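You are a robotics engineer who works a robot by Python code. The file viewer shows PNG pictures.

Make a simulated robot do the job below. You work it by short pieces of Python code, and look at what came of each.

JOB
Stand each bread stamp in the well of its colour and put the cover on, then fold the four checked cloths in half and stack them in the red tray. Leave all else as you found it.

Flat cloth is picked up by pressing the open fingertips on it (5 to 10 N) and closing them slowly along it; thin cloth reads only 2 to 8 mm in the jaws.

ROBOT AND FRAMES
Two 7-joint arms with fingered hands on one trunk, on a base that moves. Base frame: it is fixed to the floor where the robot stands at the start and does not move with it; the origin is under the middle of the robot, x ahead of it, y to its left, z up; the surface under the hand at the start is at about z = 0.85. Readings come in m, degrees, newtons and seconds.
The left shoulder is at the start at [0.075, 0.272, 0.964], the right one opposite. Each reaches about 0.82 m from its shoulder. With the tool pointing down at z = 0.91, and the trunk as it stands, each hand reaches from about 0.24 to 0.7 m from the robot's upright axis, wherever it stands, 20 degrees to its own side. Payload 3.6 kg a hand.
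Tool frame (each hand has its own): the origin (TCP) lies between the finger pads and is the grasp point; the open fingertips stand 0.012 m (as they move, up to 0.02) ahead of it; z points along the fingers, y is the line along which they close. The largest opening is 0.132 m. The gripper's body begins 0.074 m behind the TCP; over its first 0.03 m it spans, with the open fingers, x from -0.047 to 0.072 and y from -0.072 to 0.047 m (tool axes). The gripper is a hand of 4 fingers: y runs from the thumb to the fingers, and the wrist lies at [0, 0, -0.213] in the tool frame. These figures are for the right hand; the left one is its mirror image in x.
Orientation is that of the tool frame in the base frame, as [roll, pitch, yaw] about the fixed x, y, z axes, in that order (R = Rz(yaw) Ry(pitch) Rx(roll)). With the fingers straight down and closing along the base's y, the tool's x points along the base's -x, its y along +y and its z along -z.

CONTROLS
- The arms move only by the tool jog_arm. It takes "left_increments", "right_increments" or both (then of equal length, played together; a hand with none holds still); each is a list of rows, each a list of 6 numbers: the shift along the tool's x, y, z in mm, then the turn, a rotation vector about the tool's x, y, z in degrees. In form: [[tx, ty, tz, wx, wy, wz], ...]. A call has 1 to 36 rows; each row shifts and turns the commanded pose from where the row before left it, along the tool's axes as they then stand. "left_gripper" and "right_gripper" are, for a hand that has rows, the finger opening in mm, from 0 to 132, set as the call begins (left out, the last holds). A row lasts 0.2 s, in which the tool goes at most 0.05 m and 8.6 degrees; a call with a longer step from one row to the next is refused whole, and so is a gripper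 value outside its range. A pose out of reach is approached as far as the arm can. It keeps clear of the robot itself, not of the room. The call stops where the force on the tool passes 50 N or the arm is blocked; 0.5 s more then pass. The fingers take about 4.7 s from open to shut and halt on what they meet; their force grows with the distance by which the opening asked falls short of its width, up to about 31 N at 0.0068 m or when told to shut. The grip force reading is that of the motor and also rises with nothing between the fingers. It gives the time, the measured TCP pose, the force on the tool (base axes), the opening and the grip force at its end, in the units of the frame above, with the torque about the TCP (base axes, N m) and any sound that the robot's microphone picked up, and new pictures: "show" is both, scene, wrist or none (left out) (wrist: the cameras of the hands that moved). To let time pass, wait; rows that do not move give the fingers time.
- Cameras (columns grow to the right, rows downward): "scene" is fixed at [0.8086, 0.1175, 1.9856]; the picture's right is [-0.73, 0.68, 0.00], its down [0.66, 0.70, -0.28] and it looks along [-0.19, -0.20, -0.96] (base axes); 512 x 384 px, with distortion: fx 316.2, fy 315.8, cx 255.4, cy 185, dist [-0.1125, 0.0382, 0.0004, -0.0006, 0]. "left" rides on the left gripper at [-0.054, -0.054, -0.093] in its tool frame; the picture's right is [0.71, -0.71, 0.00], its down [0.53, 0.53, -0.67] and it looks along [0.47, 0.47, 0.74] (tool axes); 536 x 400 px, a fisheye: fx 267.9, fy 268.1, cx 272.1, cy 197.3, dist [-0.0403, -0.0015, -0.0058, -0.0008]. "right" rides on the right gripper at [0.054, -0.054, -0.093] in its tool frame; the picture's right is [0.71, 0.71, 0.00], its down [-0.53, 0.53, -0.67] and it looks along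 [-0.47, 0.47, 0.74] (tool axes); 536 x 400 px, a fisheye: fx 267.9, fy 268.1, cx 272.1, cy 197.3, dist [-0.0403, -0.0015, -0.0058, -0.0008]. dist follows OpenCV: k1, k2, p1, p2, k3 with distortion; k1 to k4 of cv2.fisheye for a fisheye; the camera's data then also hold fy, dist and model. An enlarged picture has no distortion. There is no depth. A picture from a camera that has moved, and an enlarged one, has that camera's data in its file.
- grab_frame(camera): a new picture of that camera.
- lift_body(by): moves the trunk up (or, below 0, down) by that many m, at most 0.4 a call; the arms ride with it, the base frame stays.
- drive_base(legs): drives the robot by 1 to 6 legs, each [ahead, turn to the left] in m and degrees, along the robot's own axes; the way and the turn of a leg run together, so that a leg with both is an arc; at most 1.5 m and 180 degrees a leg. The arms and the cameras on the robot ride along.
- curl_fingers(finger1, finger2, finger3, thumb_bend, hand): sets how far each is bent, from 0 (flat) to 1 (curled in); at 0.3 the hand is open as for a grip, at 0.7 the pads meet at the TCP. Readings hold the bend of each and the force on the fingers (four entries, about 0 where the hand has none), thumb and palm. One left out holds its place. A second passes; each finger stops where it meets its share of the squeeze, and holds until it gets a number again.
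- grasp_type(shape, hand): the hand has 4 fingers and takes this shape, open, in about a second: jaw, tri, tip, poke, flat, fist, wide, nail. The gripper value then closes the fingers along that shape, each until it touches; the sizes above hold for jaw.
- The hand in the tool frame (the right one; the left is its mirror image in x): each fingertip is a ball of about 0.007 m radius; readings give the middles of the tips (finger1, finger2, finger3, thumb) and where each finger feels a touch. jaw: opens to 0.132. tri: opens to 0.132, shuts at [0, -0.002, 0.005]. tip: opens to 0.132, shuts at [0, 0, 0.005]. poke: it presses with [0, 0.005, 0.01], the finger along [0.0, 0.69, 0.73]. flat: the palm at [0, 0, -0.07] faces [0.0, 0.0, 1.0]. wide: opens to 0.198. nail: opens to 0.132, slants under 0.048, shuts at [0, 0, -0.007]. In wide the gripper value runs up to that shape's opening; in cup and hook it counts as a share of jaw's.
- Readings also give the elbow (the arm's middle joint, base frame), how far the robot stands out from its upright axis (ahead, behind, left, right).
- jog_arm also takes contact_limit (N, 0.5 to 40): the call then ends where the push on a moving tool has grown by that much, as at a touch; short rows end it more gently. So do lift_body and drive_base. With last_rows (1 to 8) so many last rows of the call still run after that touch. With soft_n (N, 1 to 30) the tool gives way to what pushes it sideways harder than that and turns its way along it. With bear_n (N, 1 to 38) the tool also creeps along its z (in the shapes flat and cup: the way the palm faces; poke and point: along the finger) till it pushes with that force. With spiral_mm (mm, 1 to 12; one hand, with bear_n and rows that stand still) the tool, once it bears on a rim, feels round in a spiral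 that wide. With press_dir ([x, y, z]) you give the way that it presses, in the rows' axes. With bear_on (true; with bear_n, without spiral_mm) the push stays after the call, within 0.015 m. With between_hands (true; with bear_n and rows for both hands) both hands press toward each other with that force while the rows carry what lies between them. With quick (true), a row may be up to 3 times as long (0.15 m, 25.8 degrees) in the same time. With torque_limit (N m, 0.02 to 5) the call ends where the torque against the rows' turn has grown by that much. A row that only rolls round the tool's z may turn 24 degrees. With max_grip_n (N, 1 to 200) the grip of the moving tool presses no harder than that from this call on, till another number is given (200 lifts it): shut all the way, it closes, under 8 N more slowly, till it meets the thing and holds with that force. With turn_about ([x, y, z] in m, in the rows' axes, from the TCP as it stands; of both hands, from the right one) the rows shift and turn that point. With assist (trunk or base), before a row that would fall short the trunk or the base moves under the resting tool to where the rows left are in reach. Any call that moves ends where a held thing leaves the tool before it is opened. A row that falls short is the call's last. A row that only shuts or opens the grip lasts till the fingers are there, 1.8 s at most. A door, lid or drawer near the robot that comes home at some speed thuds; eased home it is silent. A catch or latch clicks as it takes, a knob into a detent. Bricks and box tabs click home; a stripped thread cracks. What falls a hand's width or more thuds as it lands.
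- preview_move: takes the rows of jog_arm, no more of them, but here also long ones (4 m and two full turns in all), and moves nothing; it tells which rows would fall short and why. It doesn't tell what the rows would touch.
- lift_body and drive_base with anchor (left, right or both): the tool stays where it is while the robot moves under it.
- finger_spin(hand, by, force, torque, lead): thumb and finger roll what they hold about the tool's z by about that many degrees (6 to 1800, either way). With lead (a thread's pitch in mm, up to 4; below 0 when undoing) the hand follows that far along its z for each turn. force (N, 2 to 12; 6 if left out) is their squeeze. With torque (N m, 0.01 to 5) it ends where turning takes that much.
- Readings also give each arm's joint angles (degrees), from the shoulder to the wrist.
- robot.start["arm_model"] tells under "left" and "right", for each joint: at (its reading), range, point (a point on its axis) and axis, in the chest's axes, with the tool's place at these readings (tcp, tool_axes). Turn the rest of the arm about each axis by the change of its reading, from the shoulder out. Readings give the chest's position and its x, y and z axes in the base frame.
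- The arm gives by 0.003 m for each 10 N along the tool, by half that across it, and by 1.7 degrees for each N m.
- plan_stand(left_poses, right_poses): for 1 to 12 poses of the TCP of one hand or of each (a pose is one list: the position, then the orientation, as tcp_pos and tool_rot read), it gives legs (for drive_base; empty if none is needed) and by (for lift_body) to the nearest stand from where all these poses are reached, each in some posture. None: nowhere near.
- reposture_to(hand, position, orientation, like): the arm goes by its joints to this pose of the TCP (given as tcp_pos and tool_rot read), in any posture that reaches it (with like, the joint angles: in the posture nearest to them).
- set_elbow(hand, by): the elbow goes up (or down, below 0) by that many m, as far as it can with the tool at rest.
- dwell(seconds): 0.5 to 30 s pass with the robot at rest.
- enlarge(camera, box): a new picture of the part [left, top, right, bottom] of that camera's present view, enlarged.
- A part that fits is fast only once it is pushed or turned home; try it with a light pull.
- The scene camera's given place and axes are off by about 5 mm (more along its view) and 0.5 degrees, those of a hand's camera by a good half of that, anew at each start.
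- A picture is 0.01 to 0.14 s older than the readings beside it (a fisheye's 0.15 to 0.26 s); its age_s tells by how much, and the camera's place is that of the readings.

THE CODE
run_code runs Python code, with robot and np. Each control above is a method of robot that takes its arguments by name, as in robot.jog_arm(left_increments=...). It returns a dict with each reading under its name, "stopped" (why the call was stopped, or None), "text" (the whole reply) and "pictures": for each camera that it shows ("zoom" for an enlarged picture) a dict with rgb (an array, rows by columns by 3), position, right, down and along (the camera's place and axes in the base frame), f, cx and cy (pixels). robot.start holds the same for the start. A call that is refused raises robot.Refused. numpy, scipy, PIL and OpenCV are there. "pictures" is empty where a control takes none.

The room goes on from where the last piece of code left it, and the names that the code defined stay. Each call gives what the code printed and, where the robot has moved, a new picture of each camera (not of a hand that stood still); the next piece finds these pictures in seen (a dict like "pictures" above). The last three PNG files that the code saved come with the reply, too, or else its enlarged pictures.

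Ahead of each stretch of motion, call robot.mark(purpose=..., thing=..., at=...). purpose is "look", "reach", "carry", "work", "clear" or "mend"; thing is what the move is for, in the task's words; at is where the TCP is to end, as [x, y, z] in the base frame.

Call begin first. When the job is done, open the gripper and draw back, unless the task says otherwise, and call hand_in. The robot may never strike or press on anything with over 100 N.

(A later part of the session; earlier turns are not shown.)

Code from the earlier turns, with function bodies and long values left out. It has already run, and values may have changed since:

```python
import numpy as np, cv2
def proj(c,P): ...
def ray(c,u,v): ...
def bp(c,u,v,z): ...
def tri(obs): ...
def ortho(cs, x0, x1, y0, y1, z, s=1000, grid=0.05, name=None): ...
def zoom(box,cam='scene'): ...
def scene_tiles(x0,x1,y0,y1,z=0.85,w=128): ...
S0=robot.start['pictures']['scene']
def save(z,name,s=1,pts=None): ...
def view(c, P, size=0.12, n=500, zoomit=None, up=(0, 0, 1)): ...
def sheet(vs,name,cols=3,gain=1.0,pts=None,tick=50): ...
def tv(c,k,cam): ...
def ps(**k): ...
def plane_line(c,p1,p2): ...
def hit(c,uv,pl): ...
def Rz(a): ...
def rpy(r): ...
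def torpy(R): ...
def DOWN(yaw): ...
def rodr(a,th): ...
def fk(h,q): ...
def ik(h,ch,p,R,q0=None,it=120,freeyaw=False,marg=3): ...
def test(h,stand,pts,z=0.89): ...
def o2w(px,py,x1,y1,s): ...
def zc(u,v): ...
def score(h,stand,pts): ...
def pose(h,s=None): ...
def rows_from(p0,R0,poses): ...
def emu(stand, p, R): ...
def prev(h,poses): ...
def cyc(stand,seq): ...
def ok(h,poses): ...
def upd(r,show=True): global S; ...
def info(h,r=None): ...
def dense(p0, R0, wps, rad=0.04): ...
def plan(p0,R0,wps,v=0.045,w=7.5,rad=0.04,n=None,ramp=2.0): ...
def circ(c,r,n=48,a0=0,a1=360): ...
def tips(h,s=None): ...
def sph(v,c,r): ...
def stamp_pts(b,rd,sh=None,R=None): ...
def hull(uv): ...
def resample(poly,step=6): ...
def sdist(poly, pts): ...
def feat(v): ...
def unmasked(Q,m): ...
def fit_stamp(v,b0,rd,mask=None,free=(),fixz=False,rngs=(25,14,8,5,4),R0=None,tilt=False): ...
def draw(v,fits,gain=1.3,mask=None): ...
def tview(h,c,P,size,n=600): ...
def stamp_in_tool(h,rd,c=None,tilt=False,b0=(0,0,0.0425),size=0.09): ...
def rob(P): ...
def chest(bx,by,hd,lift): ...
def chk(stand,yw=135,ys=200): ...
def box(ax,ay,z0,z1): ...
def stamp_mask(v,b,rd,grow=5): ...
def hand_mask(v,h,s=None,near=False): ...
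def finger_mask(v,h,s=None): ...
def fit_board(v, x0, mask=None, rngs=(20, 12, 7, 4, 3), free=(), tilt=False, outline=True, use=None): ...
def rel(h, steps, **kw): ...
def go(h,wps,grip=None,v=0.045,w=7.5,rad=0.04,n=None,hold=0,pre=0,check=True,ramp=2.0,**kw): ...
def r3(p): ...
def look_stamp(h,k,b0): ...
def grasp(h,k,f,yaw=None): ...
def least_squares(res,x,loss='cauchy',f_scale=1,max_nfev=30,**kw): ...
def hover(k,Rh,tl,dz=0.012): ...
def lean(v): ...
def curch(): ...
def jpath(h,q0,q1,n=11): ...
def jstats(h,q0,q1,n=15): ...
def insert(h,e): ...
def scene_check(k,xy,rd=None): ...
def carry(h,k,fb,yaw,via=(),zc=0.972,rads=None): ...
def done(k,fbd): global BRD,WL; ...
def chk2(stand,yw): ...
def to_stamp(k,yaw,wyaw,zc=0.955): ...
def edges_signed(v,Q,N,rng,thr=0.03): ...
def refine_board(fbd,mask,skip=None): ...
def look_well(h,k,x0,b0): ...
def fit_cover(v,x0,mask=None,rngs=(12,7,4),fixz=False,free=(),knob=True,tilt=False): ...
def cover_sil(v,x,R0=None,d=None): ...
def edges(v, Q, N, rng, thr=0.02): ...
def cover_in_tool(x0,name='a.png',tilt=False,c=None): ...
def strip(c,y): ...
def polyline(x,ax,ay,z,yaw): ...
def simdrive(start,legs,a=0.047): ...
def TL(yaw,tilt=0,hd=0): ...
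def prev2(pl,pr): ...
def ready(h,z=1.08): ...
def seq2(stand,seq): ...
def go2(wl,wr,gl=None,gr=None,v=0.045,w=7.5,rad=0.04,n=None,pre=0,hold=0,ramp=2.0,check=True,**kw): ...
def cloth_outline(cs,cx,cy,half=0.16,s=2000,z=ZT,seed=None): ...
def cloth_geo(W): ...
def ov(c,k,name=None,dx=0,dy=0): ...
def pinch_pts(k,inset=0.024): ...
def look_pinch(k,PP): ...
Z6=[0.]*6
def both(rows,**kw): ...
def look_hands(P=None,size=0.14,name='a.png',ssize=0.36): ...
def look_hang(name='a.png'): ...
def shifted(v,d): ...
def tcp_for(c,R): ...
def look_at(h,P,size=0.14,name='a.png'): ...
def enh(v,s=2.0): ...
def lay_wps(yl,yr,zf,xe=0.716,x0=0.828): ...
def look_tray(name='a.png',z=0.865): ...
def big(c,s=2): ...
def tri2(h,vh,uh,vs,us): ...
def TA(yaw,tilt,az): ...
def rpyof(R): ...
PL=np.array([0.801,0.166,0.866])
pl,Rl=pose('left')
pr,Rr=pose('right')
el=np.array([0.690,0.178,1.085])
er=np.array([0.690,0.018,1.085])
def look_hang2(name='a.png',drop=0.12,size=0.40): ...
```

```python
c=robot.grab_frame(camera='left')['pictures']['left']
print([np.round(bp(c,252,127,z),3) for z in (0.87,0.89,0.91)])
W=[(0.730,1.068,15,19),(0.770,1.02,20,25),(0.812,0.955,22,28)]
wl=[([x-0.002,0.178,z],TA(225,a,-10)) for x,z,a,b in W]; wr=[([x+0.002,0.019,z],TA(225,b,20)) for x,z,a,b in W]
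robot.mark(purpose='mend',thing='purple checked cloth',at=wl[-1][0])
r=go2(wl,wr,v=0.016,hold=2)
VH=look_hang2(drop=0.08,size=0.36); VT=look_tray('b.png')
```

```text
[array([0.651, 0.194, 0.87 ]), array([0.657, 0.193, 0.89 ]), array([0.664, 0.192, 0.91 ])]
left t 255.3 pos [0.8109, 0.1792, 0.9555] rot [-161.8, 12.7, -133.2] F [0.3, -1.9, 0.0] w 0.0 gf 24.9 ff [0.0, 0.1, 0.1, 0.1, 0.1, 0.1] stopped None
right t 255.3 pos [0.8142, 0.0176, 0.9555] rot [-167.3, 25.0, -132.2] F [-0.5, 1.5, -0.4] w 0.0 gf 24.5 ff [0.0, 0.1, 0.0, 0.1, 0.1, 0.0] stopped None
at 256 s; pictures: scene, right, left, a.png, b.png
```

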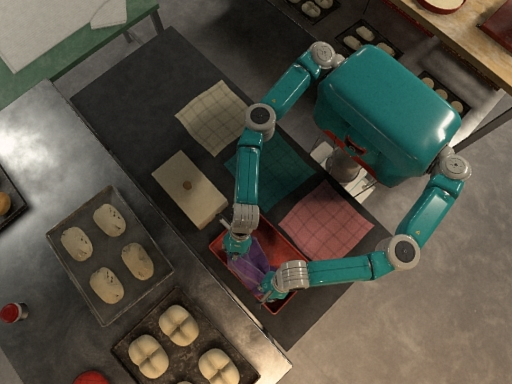

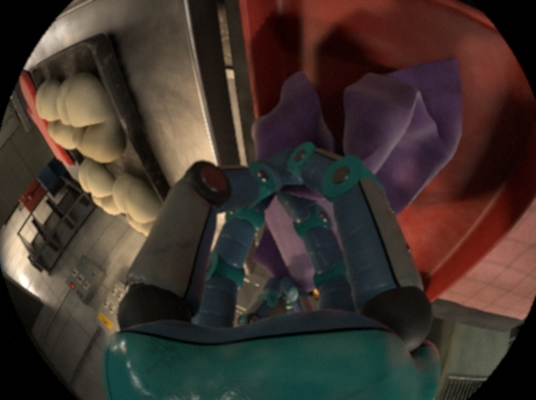

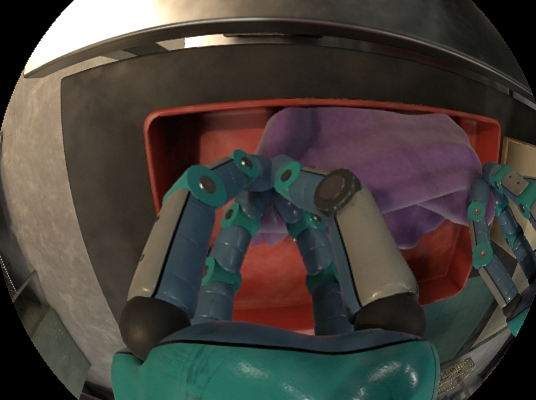

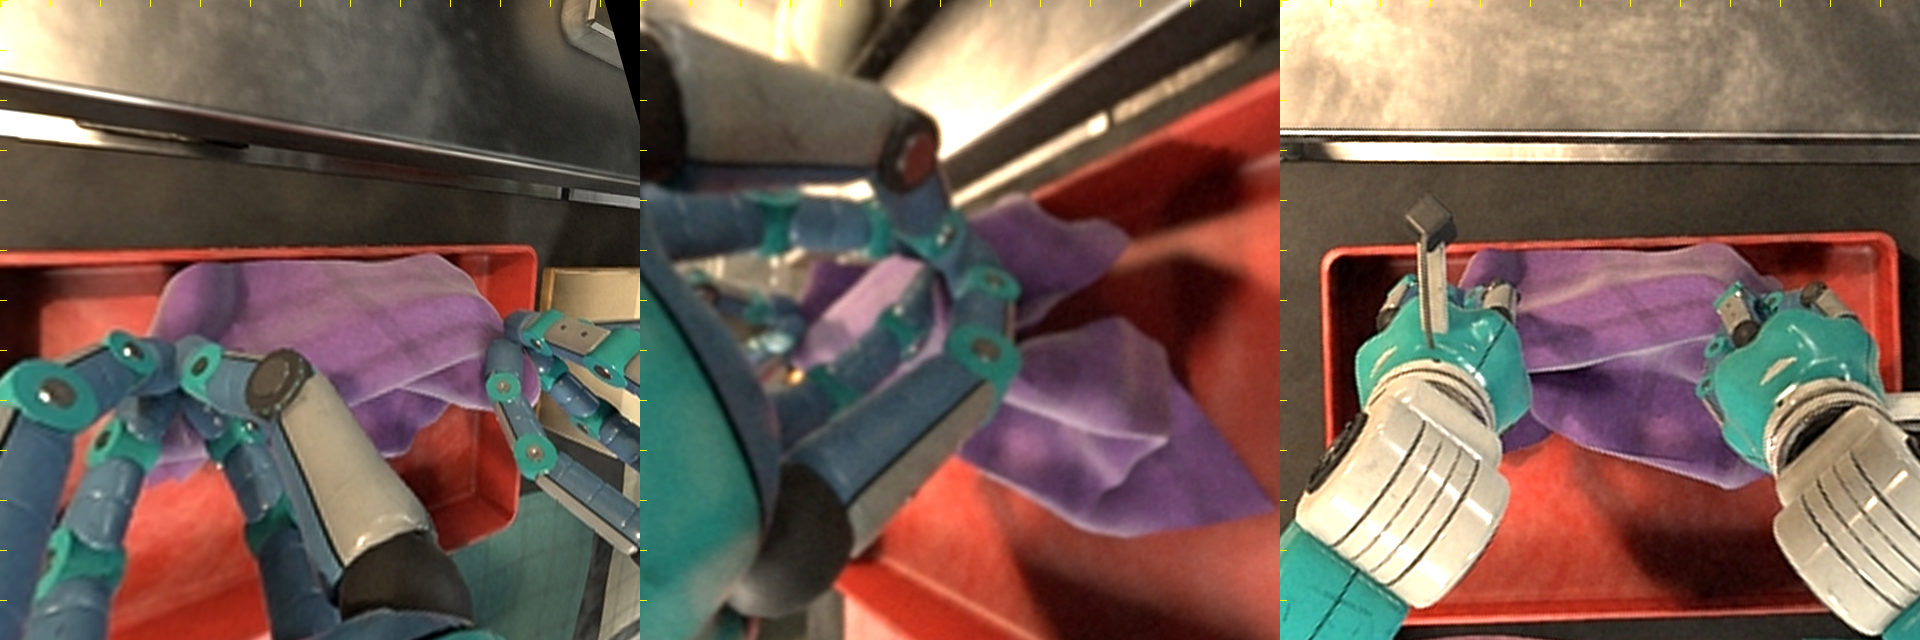

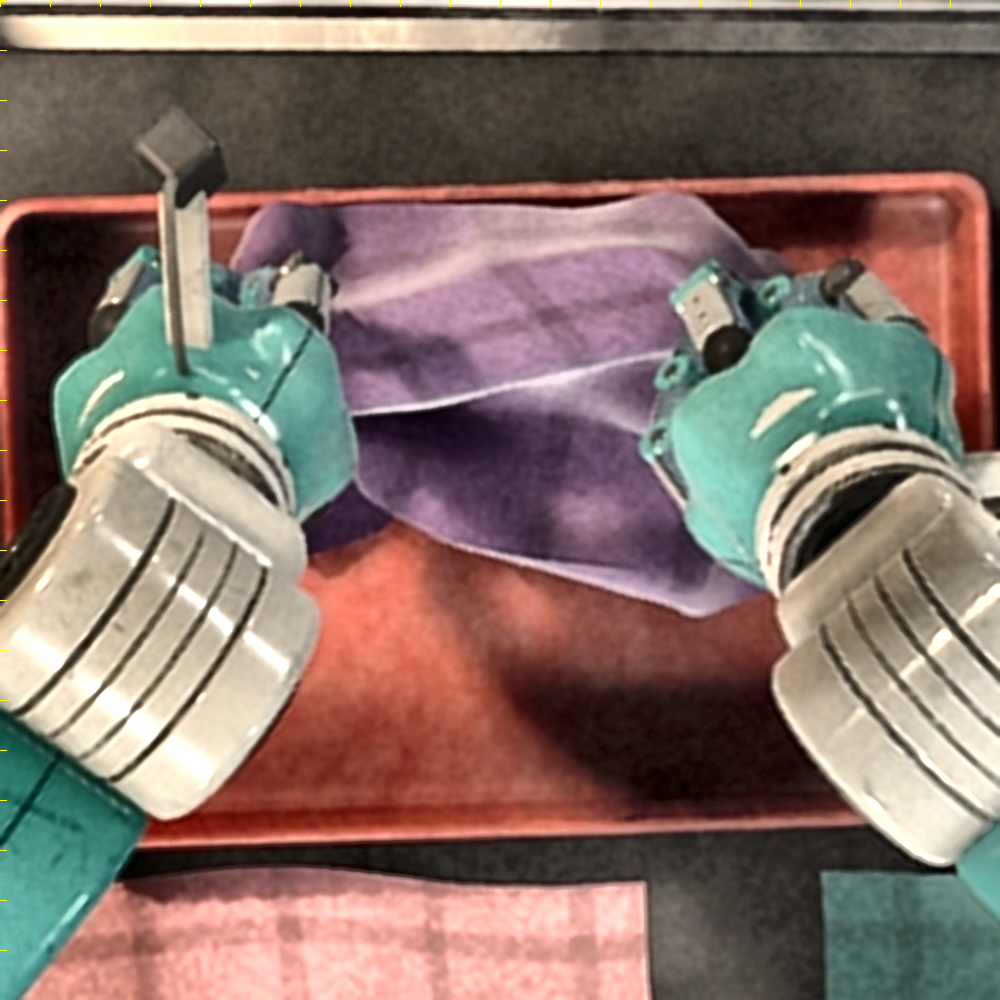

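```python
cl=robot.grab_frame(camera='left')['pictures']['left']; cr=robot.grab_frame(camera='right')['pictures']['right']
VL=view(cl,[0.745,0.13,0.862],0.24,900,'left',up=(1,0,0)); VR=view(cr,[0.745,0.03,0.862],0.2,900,'right',up=(1,0,0))
sheet([enh(VL,1.0)],'a.png',cols=1,gain=1.3); sheet([enh(VR,1.5)],'b.png',cols=1,gain=1.3)
print(bp(cr,458,60,0.857),bp(cr,462,150,0.857),bp(cr,400,210,0.857))
```

```text
[ 0.73501687 -0.0336652   0.857     ] [0.70884073 0.02940056 0.857     ] [0.7331574  0.11480517 0.857     ]
at 256 s; pictures: a.png, b.png
```

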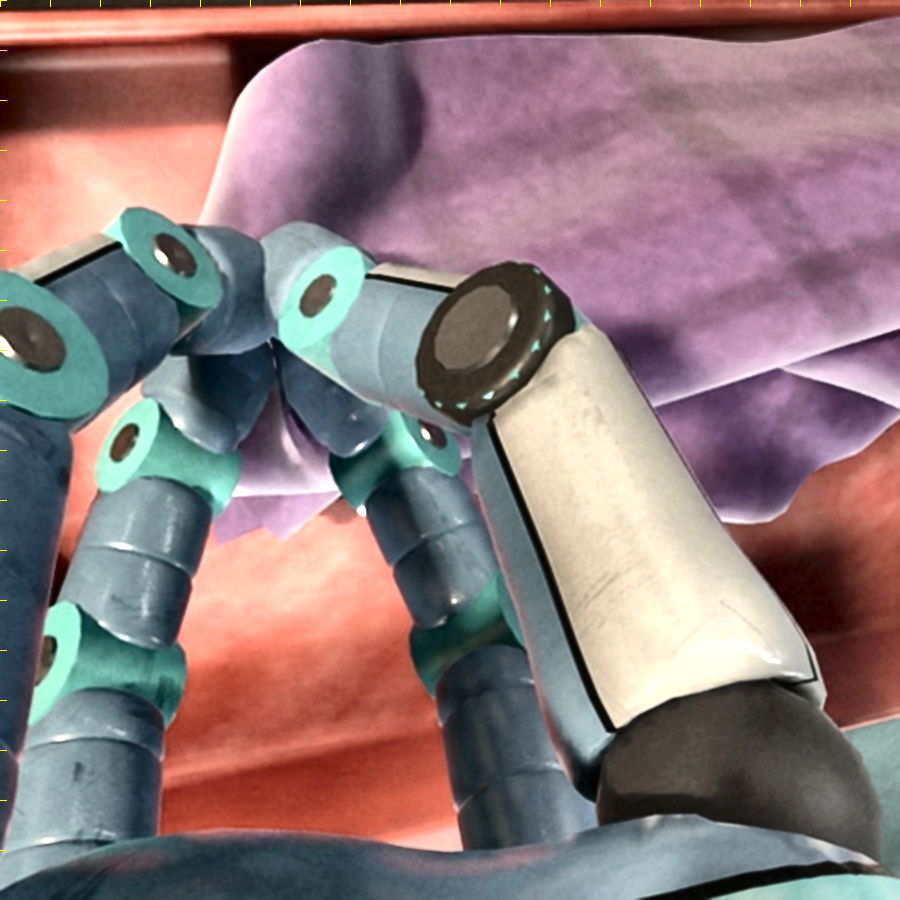

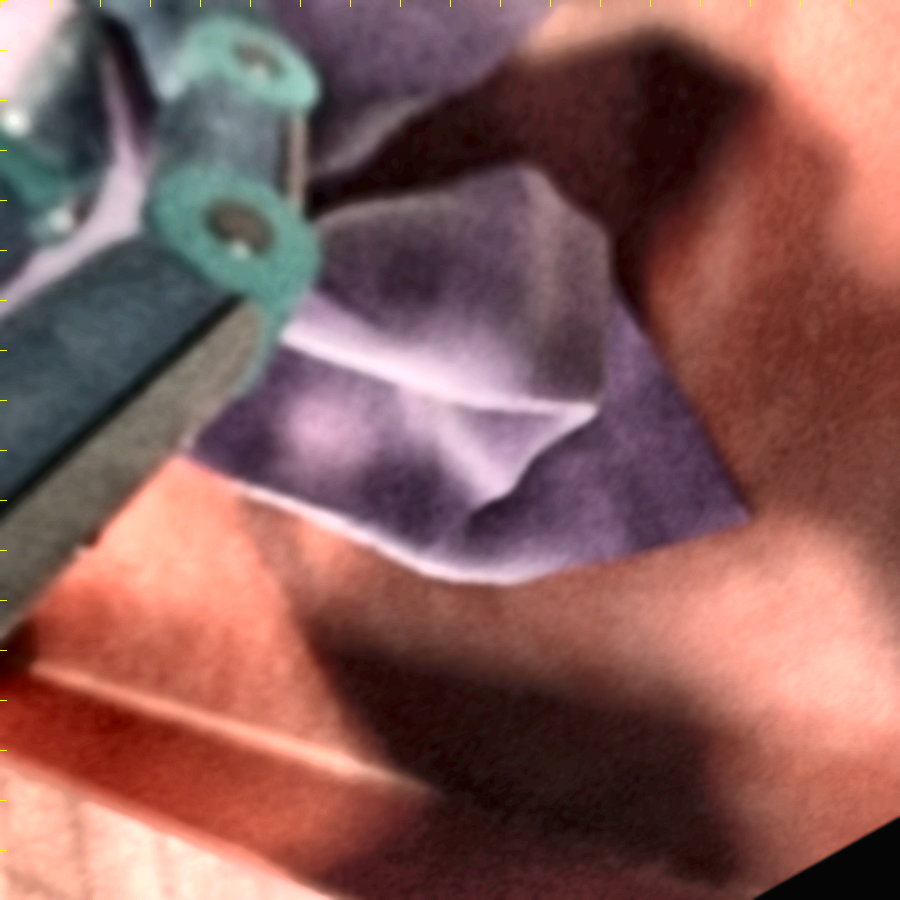

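```python
W=[(0.77,1.03,18,23),(0.69,1.115,10,14),(0.622,1.115,4,6),(0.622,1.072,4,6),(0.69,1.005,10,14),(0.76,0.965,17,22),(0.818,0.945,23,29)]
wl=[([x-0.002,0.180,z],TA(225,a,-10)) for x,z,a,b in W]; wr=[([x+0.001,0.021,z],TA(225,b,20)) for x,z,a,b in W]
robot.mark(purpose='mend',thing='purple checked cloth',at=wl[-1][0])
r=go2(wl[:4],wr[:4],v=0.03,rad=0.03,hold=2)
r=go2(wl[4:],wr[4:],v=0.02,rad=0.04,hold=2)
VH=look_hang2(drop=0.08,size=0.36); VT=look_tray('b.png')
```

```text
left t 258.4 pos [0.6194, 0.1792, 1.0714] rot [-176.3, 2.3, -134.6] F [0.1, -2.4, -0.1] w 0.0 gf 25.4 ff [0.1, 0.1, 0.0, 0.0, 0.0, 0.0] stopped None
right t 258.4 pos [0.622, 0.0222, 1.0706] rot [-177.3, 5.2, -135.1] F [-0.5, 2.0, -0.1] w 0.0 gf 25.4 ff [0.0, 0.1, 0.0, 0.0, 0.0, 0.1] stopped None
left t 262.3 pos [0.8161, 0.1803, 0.9443] rot [-161.4, 12.8, -132.8] F [0.4, -1.1, -0.1] w 0.0 gf 24.4 ff [0.0, 0.0, 0.0, 0.0, 0.0, 0.0] stopped None
right t 262.3 pos [0.8205, 0.0214, 0.9459] rot [-166.5, 26.3, -131.6] F [-0.6, 1.0, -0.4] w 0.0 gf 25.0 ff [0.0, 0.0, 0.0, 0.0, 0.0, 0.0] stopped None
at 262 s; pictures: scene, right, left, a.png, b.png
```

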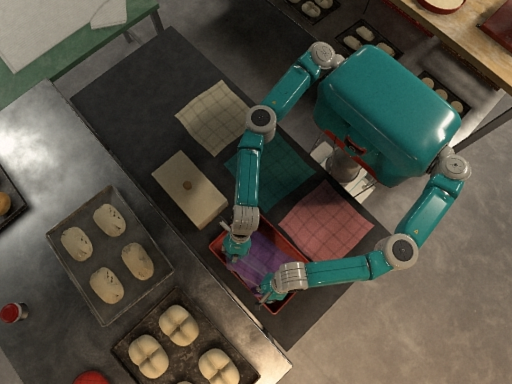

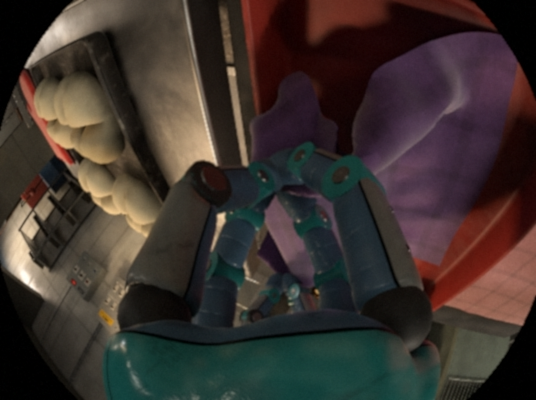

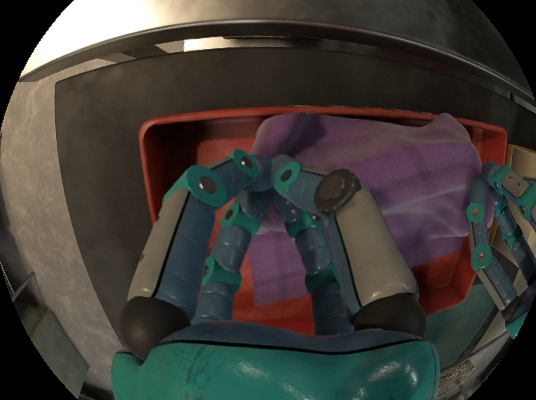

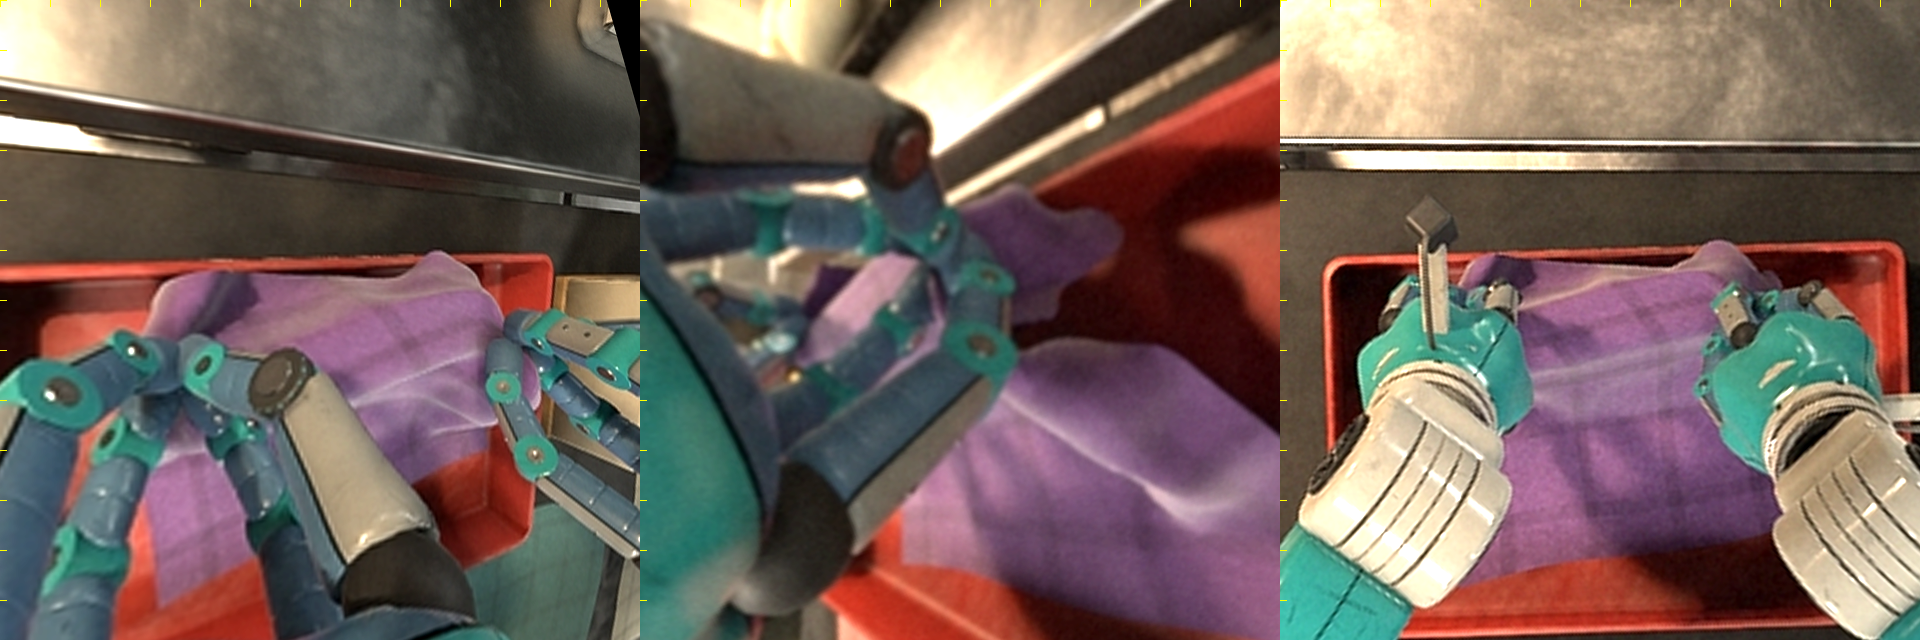

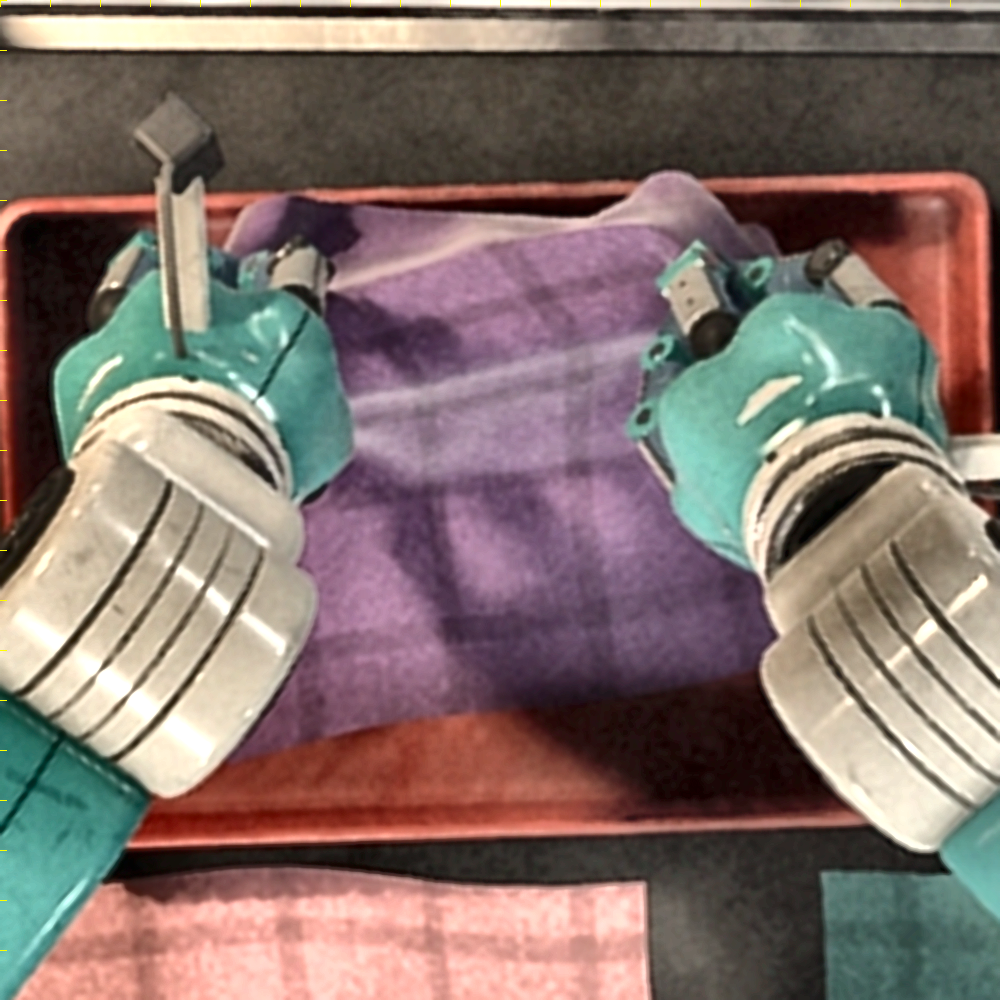

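```python
cl=robot.grab_frame(camera='left')['pictures']['left']; cr=robot.grab_frame(camera='right')['pictures']['right']
print('NL',bp(cl,256,305,0.857),'left edge',bp(cl,251,240,0.857),'NR',bp(cr,502,35,0.857),bp(cr,518,60,0.857),bp(cr,440,265,0.857))
VR=view(cr,[0.72,0.0,0.857],0.2,700,'right',up=(1,0,0)); VL=view(cl,[0.70,0.17,0.857],0.2,700,'left',up=(1,0,0)); sheet([VL,VR],'a.png',cols=2,gain=2)
for x,t in ((0.84,26),(0.85,30),(0.86,33)):
    print(x,t,ok('left',[(np.array([x,0.19,0.955]),TA(225,t,-10))])[0])
for x,t in ((0.83,31),(0.84,35)):
    print(x,t,ok('right',[(np.array([x,0.032,0.955]),TA(225,t,20))])[0])
```

```text
NL [0.66478963 0.19221446 0.857     ] left edge [0.74095957 0.19337452 0.857     ] NR [ 0.72299449 -0.06260362  0.857     ] [ 0.708209   -0.05354668  0.857     ] [0.67030169 0.16404983 0.857     ]
0.84 26 True
0.85 30 True
0.86 33 True
0.83 31 True
0.84 35 True
at 262 s; pictures: scene, a.png
```

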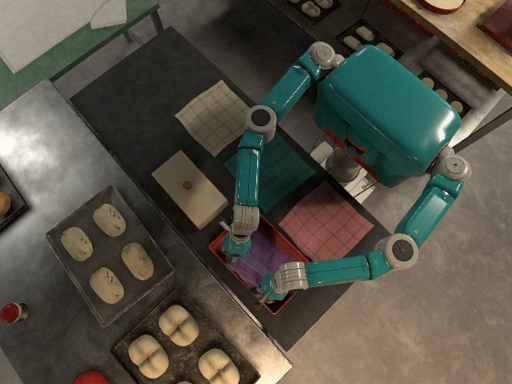

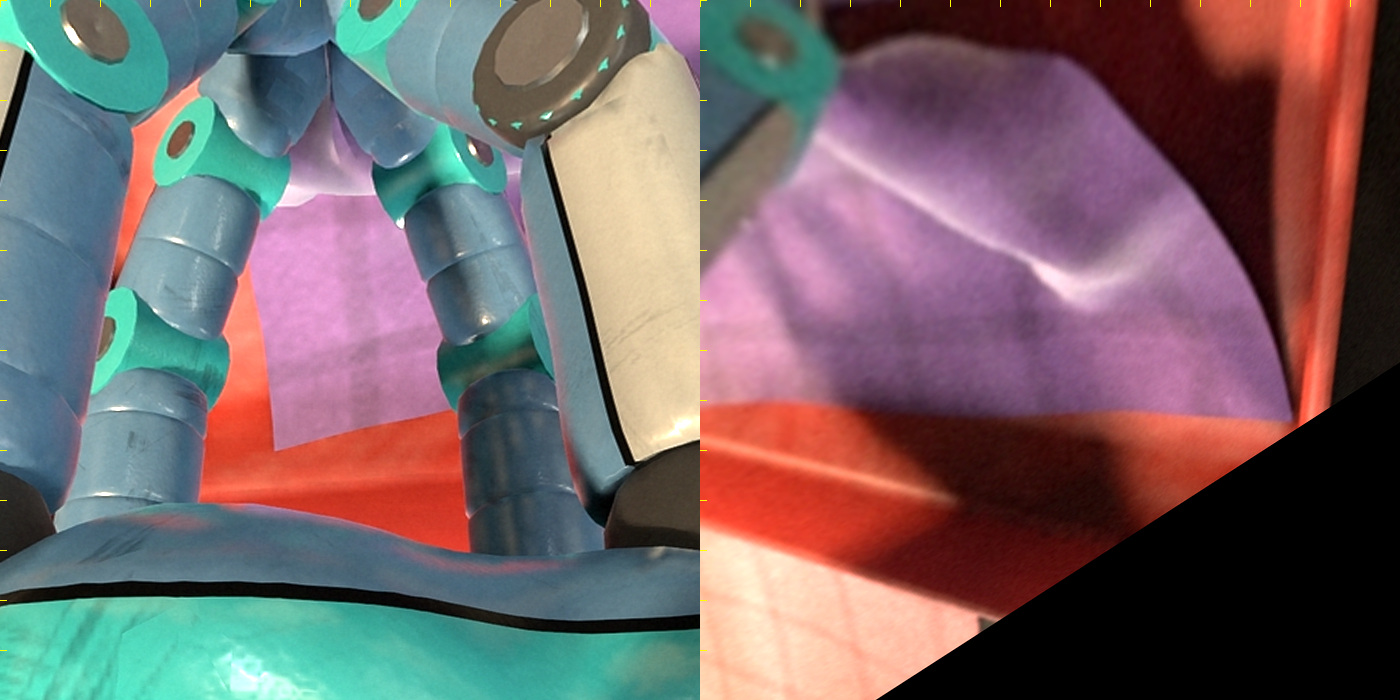

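```python
robot.mark(purpose='mend',thing='purple checked cloth',at=[0.85,0.212,0.95])
r=go2([([0.850,0.212,0.952],TA(225,30,-10))],[([0.826,0.055,0.952],TA(225,33,22))],v=0.012,hold=2)
cl=robot.grab_frame(camera='left')['pictures']['left']; cr=robot.grab_frame(camera='right')['pictures']['right']
VR=view(cr,[0.72,0.0,0.857],0.2,700,'right',up=(1,0,0)); VL=view(cl,[0.70,0.17,0.857],0.2,700,'left',up=(1,0,0)); sheet([VL,VR],'a.png',cols=2,gain=2); VT=look_tray('b.png')
```

```text
left t 263.9 pos [0.8496, 0.2125, 0.9526] rot [-154.5, 16.9, -131.4] F [0.1, -1.3, 0.0] w 0.0 gf 25.0 ff [0.0, 0.0, 0.0, 0.2, 0.1, 0.0] stopped None
right t 263.9 pos [0.8261, 0.0551, 0.9528] rot [-166.2, 30.1, -131.5] F [-0.2, 0.7, -0.4] w 0.0 gf 24.9 ff [0.0, 0.1, 0.0, 0.0, 0.0, 0.0] stopped None
at 265 s; pictures: scene, right, left, a.png, b.png
```

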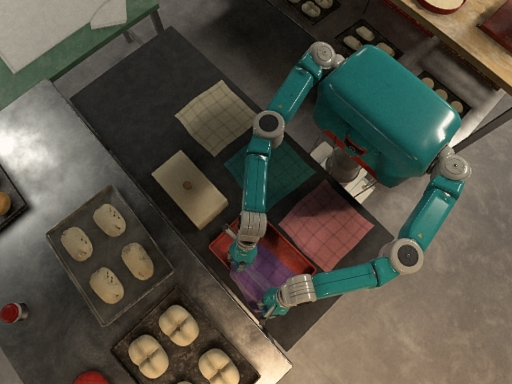

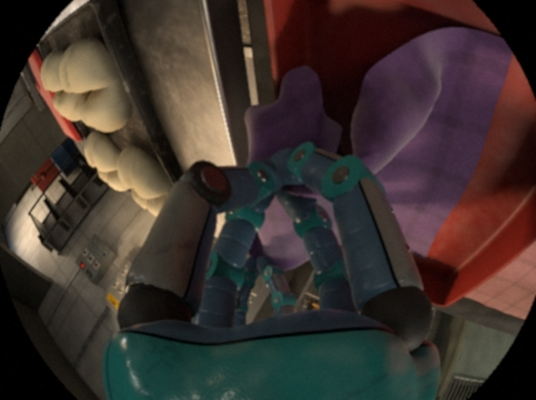

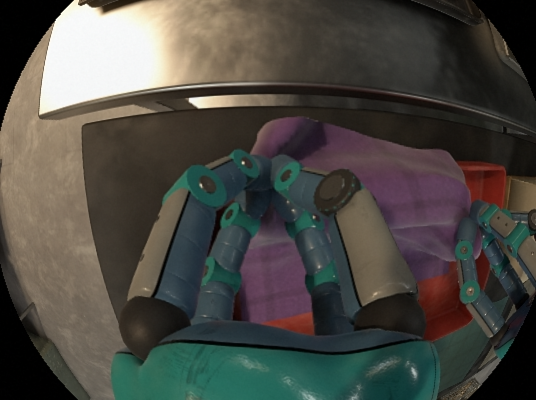

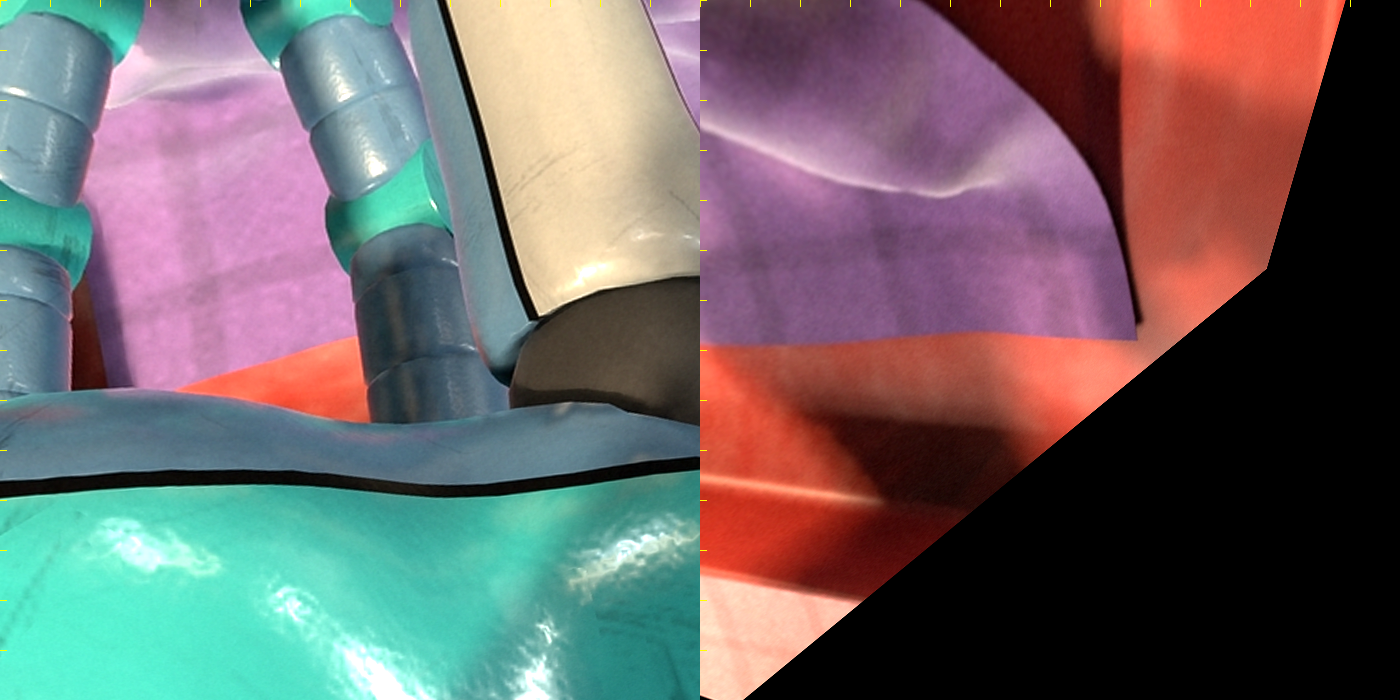

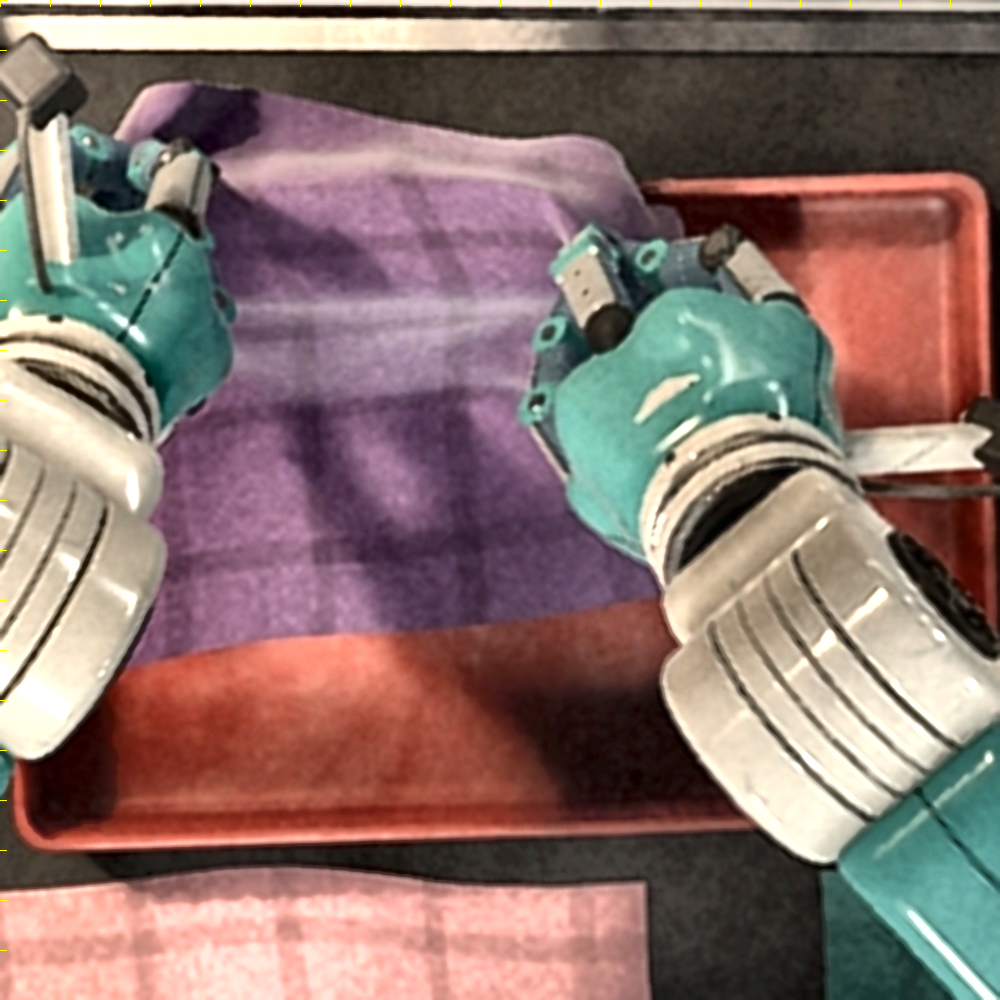

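```python
pl,Rl=pose('left'); pr,Rr=pose('right')
el=np.array([0.722,0.198,0.925]); er=np.array([0.745,0.003,0.925])
robot.mark(purpose='mend',thing='purple checked cloth',at=[float(x) for x in el])
r=go2([(pl+[-0.03,0,0.025],Rl),(el+[0.01,0,0.03],TA(232,3,-10)),(el,TA(232,0,-10))],[(pr+[-0.025,-0.005,0.025],Rr),(er+[0.01,0,0.03],TA(232,9,25)),(er,TA(232,7,25))],gl=38,gr=38,v=0.03,pre=5,hold=1)
cl=robot.grab_frame(camera='left')['pictures']['left']; cr=robot.grab_frame(camera='right')['pictures']['right']
VR=view(cr,[0.745,0.0,0.857],0.16,700,'right',up=(1,0,0)); VL=view(cl,[0.72,0.2,0.857],0.16,700,'left',up=(1,0,0)); sheet([VL,VR],'a.png',cols=2,gain=2); VT=look_tray('b.png')
```

```text
left t 268.5 pos [0.7217, 0.1976, 0.9247] rot [-179.7, 0.0, -128.0] F [0.2, 0.2, 0.2] w 0.0386 gf 0.2 ff [0.0, 0.0, 0.0, 0.0, 0.1, 0.0] stopped None
right t 268.5 pos [0.7448, 0.0028, 0.9241] rot [-176.6, 6.2, -127.9] F [-0.1, 0.2, -0.1] w 0.0402 gf 0.0 ff [0.0, 0.1, 0.0, 0.0, 0.0, 0.1] stopped None
at 268 s; pictures: scene, right, left, a.png, b.png
```

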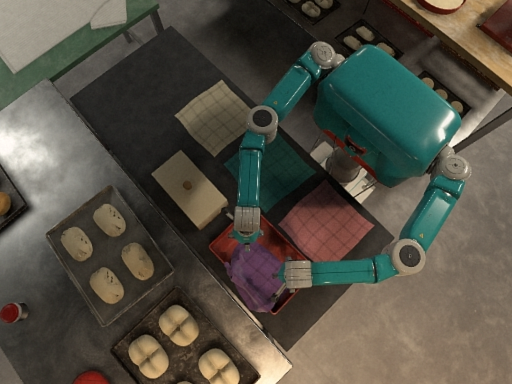

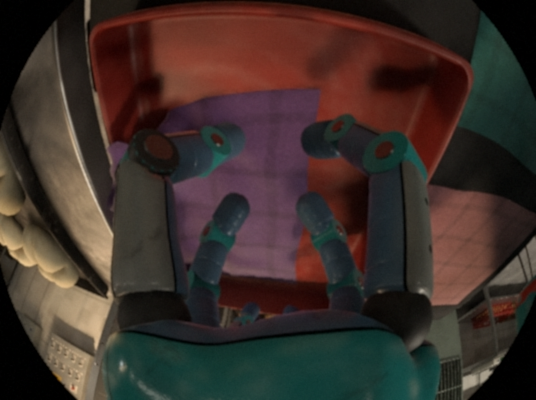

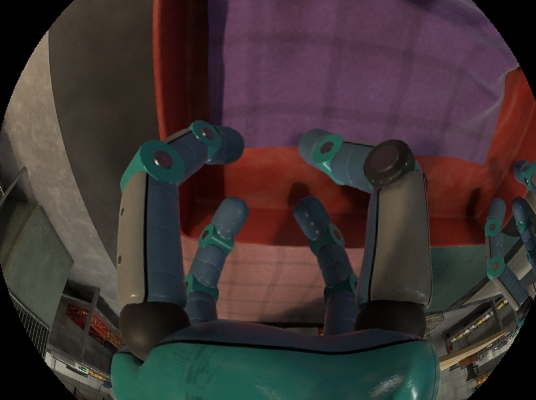

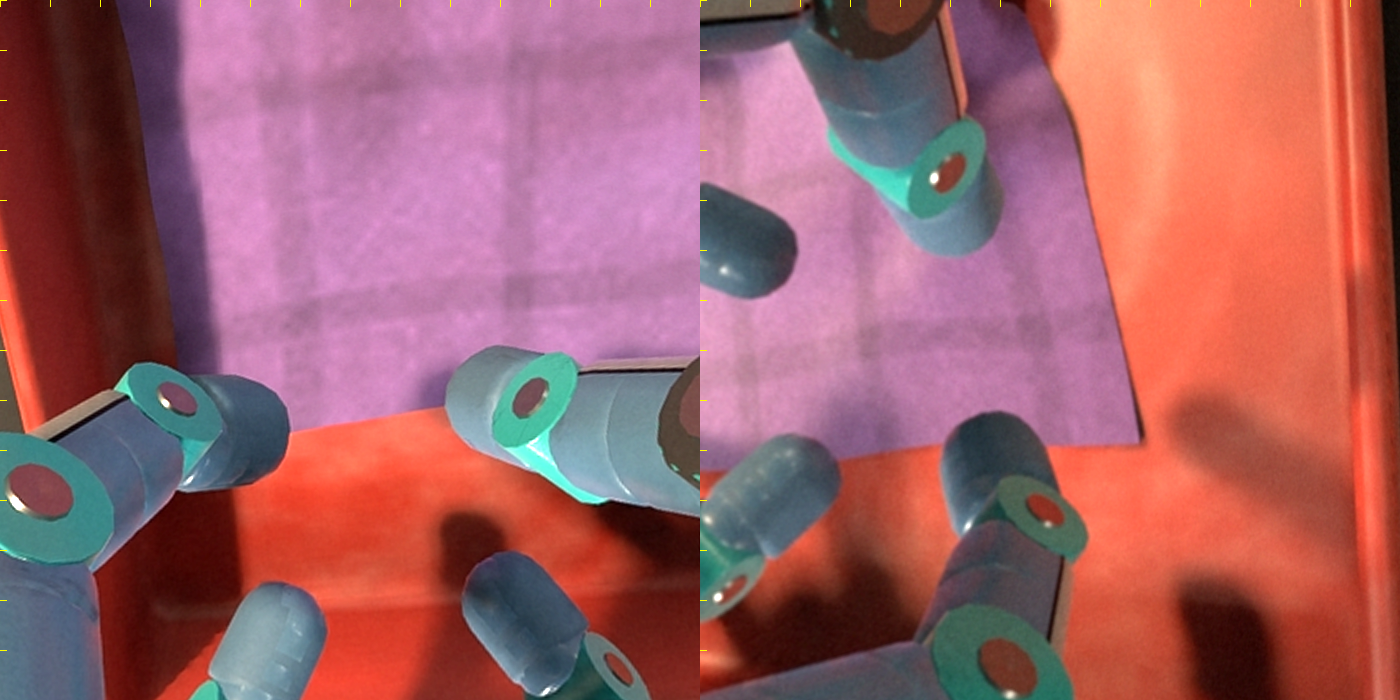

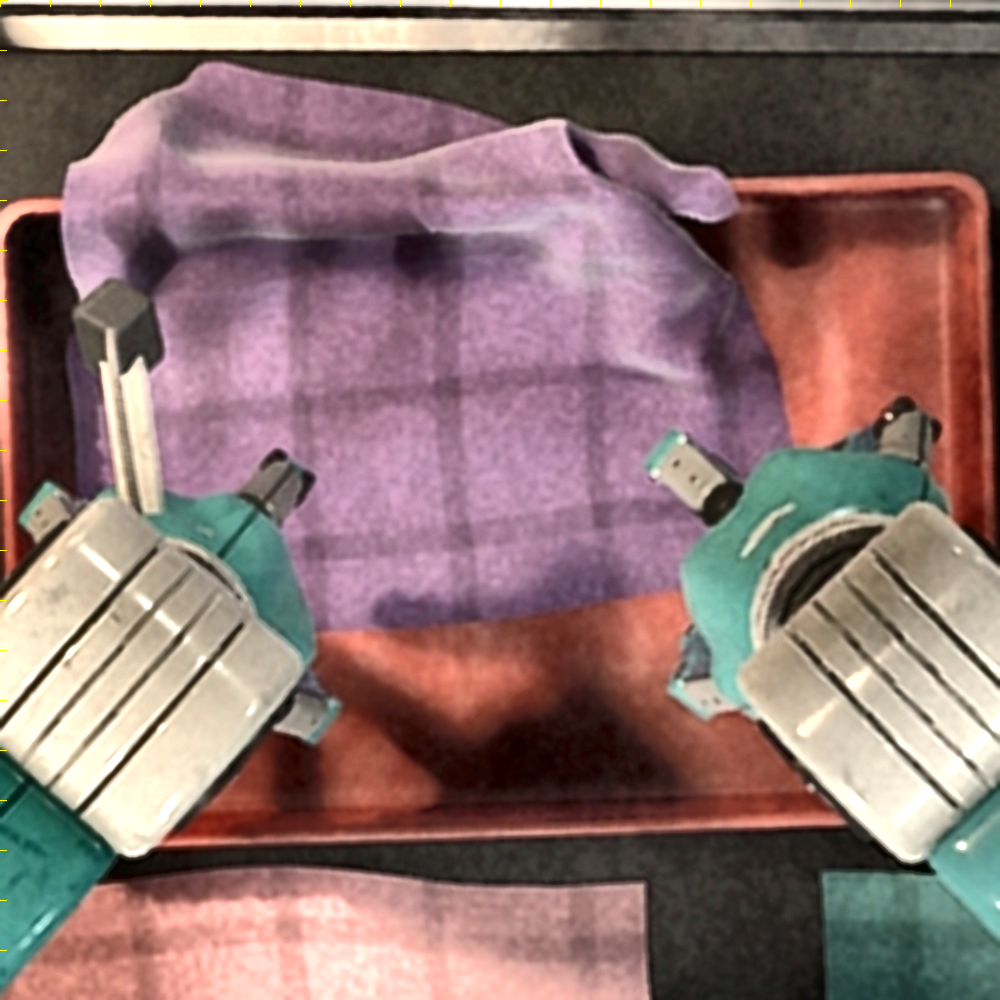

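```python
def line_x(p1,p2,q1,q2):
    p1,p2,q1,q2=[np.array(a)[:2] for a in (p1,p2,q1,q2)]
    t=np.linalg.solve(np.c_[p2-p1,q1-q2],q1-p1); return p1+t[0]*(p2-p1)
z=0.857
e1=[bp(VL,133,80,z),bp(VL,176,360,z)]; e2=[bp(VL,290,433,z),bp(VL,445,407,z)]
NL=line_x(*e1,*e2); print('NL',NL,e1,e2)
NR=bp(VR,1141-700,443,z); print('NR',NR,bp(VR,1085-700,200,z),bp(VR,850-700,458,z))
print('scene near edge',[np.round(bp(VT,u,v,z),4) for u,v in ((320,633),(500,620),(680,590))],'left edge',[np.round(bp(VT,u,v,z),4) for u,v in ((72,380),(77,480))],'right edge',[np.round(bp(VT,u,v,z),4) for u,v in ((775,360),(792,445))])
for t in (5,7,9):
    print(t,ok('right',[(np.array([0.75,0.003,0.864]),TA(232,t,25))])[0],ok('right',[(np.array([0.75,0.003,0.864]),TA(232,t,90))])[0])
```

```text
NL [0.69404987 0.23851763] [array([0.77881828, 0.24197816, 0.857     ]), array([0.71822442, 0.23950451, 0.857     ])] [array([0.69809389, 0.21429322, 0.857     ]), array([0.70428651, 0.17719821, 0.857     ])]
NR [ 0.72472673 -0.02199648  0.857     ] [ 0.77843745 -0.0088732   0.857     ] [0.71691174 0.05832703 0.857     ]
scene near edge [array([0.7102, 0.1495, 0.857 ]), array([0.7145, 0.0896, 0.857 ]), array([0.7244, 0.0296, 0.857 ])] left edge [array([0.7944, 0.2313, 0.857 ]), array([0.7612, 0.2298, 0.857 ])] right edge [array([ 0.8009, -0.0018,  0.857 ]), array([ 0.7727, -0.0076,  0.857 ])]
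5 True False
7 True False
9 True True
at 268 s; pictures: scene
```

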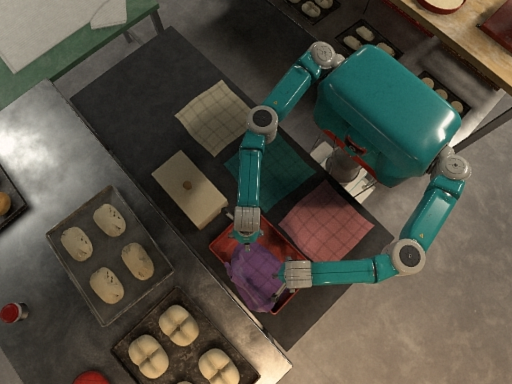

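```python
def edge_pose(h,corner,yaw,ix=0.026,iy=0.012,tilt=12,op=44,zs=0.857):
    # TCP pose at which the outer pair of tips just touches, straddling a point ix along the side edge and iy inside it
    s=1 if h=='right' else -1
    ex=np.array([np.cos(np.radians(yaw)),np.sin(np.radians(yaw)),0]); ey=np.array([-ex[1],ex[0],0])
    R=TA(225+yaw,tilt,yaw+90*s); m=np.r_[corner[:2],zs+0.007]+ix*ex+s*iy*ey
    rad=op/2000+0.007; T=np.array([[rad,0,.005],[0,rad,.005],[-rad,0,.005],[0,-rad,.005]])@R.T
    low=T[np.argsort(T[:,2])[:2]].mean(0)
    return m-low,R
PR,RR=edge_pose('right',NR,10); print(PR)
robot.mark(purpose='mend',thing='purple checked cloth',at=[float(x) for x in PR])
r=go('right',[(PR-0.03*RR[:,2],RR),(PR-0.012*RR[:,2],RR)],grip=44,v=0.02,rad=0.015)
def look_tips(hs,d=0.012,name='a.png',size=0.13):
    out=[];pts=[]
    for h in hs:
        c=robot.grab_frame(camera=h)['pictures'][h]; p,R=pose(h)
        out.append(tview(h,c,p+R[:,2]*0.02,size,700)); pts.append(np.vstack([np.linspace(t+R[:,2]*d,t+R[:,2]*d-[0,0,0.007],3) for t in tips(h)]))
    sheet(out,name,cols=len(hs),gain=1.9,pts=pts); return out
look_tips(['right']); print(tips('right'))
```

```text
[0.74494543 0.01306557 0.8731542 ]
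Traceback (most recent call last):
  File "code116", line 11, in <module>
    r=go('right',[(PR-0.03*RR[:,2],RR),(PR-0.012*RR[:,2],RR)],grip=44,v=0.02,rad=0.015)
  File "code32", line 7, in go
    if 'would fall short' in t: raise RuntimeError(t)
                                ^^^^^^^^^^^^^^^^^^^^^
RuntimeError: right hand would fall short: row 4 (row 4: the arm is stretched; short by 0.007 m and 0.0 degrees; the last pose is in reach with the trunk moved by -0.05 m; with assist the robot looks for a place from which the rows are in reach)
right fingertips at the last pose, as now bent (base frame): [[0.73, -0.009, 0.876], [0.724, 0.026, 0.884], [0.76, 0.032, 0.884], [0.767, -0.003, 0.876]]
at 268 s; pictures: scene
```

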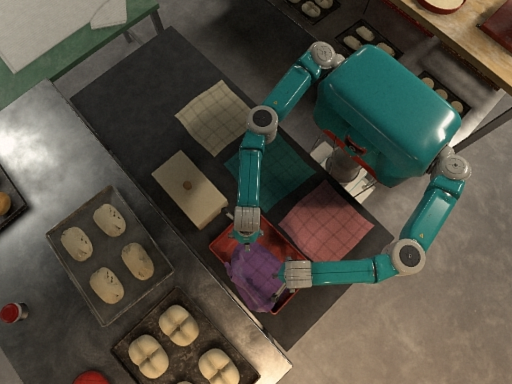

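```python
for yw,tl in ((6,13),(4,14),(2,14),(0,15)):
    PR,RR=edge_pose('right',NR+[0,0.002],yw,tilt=tl); o=ok('right',[(PR-0.03*RR[:,2],RR),(PR+0.006*RR[:,2],RR)])[0]; print(yw,tl,o,PR)
    if o: break
robot.mark(purpose='mend',thing='purple checked cloth',at=[float(x) for x in PR])
r=go('right',[(PR-0.03*RR[:,2],RR),(PR-0.012*RR[:,2],RR)],grip=44,v=0.02,rad=0.015)
def look_tips(hs,d=0.012,name='a.png',size=0.13):
    out=[];pts=[]
    for h in hs:
        c=robot.grab_frame(camera=h)['pictures'][h]; p,R=pose(h)
        out.append(tview(h,c,p+R[:,2]*0.02,size,700)); pts.append(np.vstack([np.linspace(t+R[:,2]*d,t+R[:,2]*d-[0,0,0.007],3) for t in tips(h)]))
    sheet(out,name,cols=len(hs),gain=1.9,pts=pts); return out
look_tips(['right']); print(tips('right'))
```

```text
Traceback (most recent call last):
  File "code117", line 2, in <module>
    PR,RR=edge_pose('right',NR+[0,0.002],yw,tilt=tl); o=ok('right',[(PR-0.03*RR[:,2],RR),(PR+0.006*RR[:,2],RR)])[0]; print(yw,tl,o,PR)
                            ~~^~~~~~~~~~
ValueError: operands could not be broadcast together with shapes (3,) (2,)
at 268 s; pictures: none, as the robot has not moved
```

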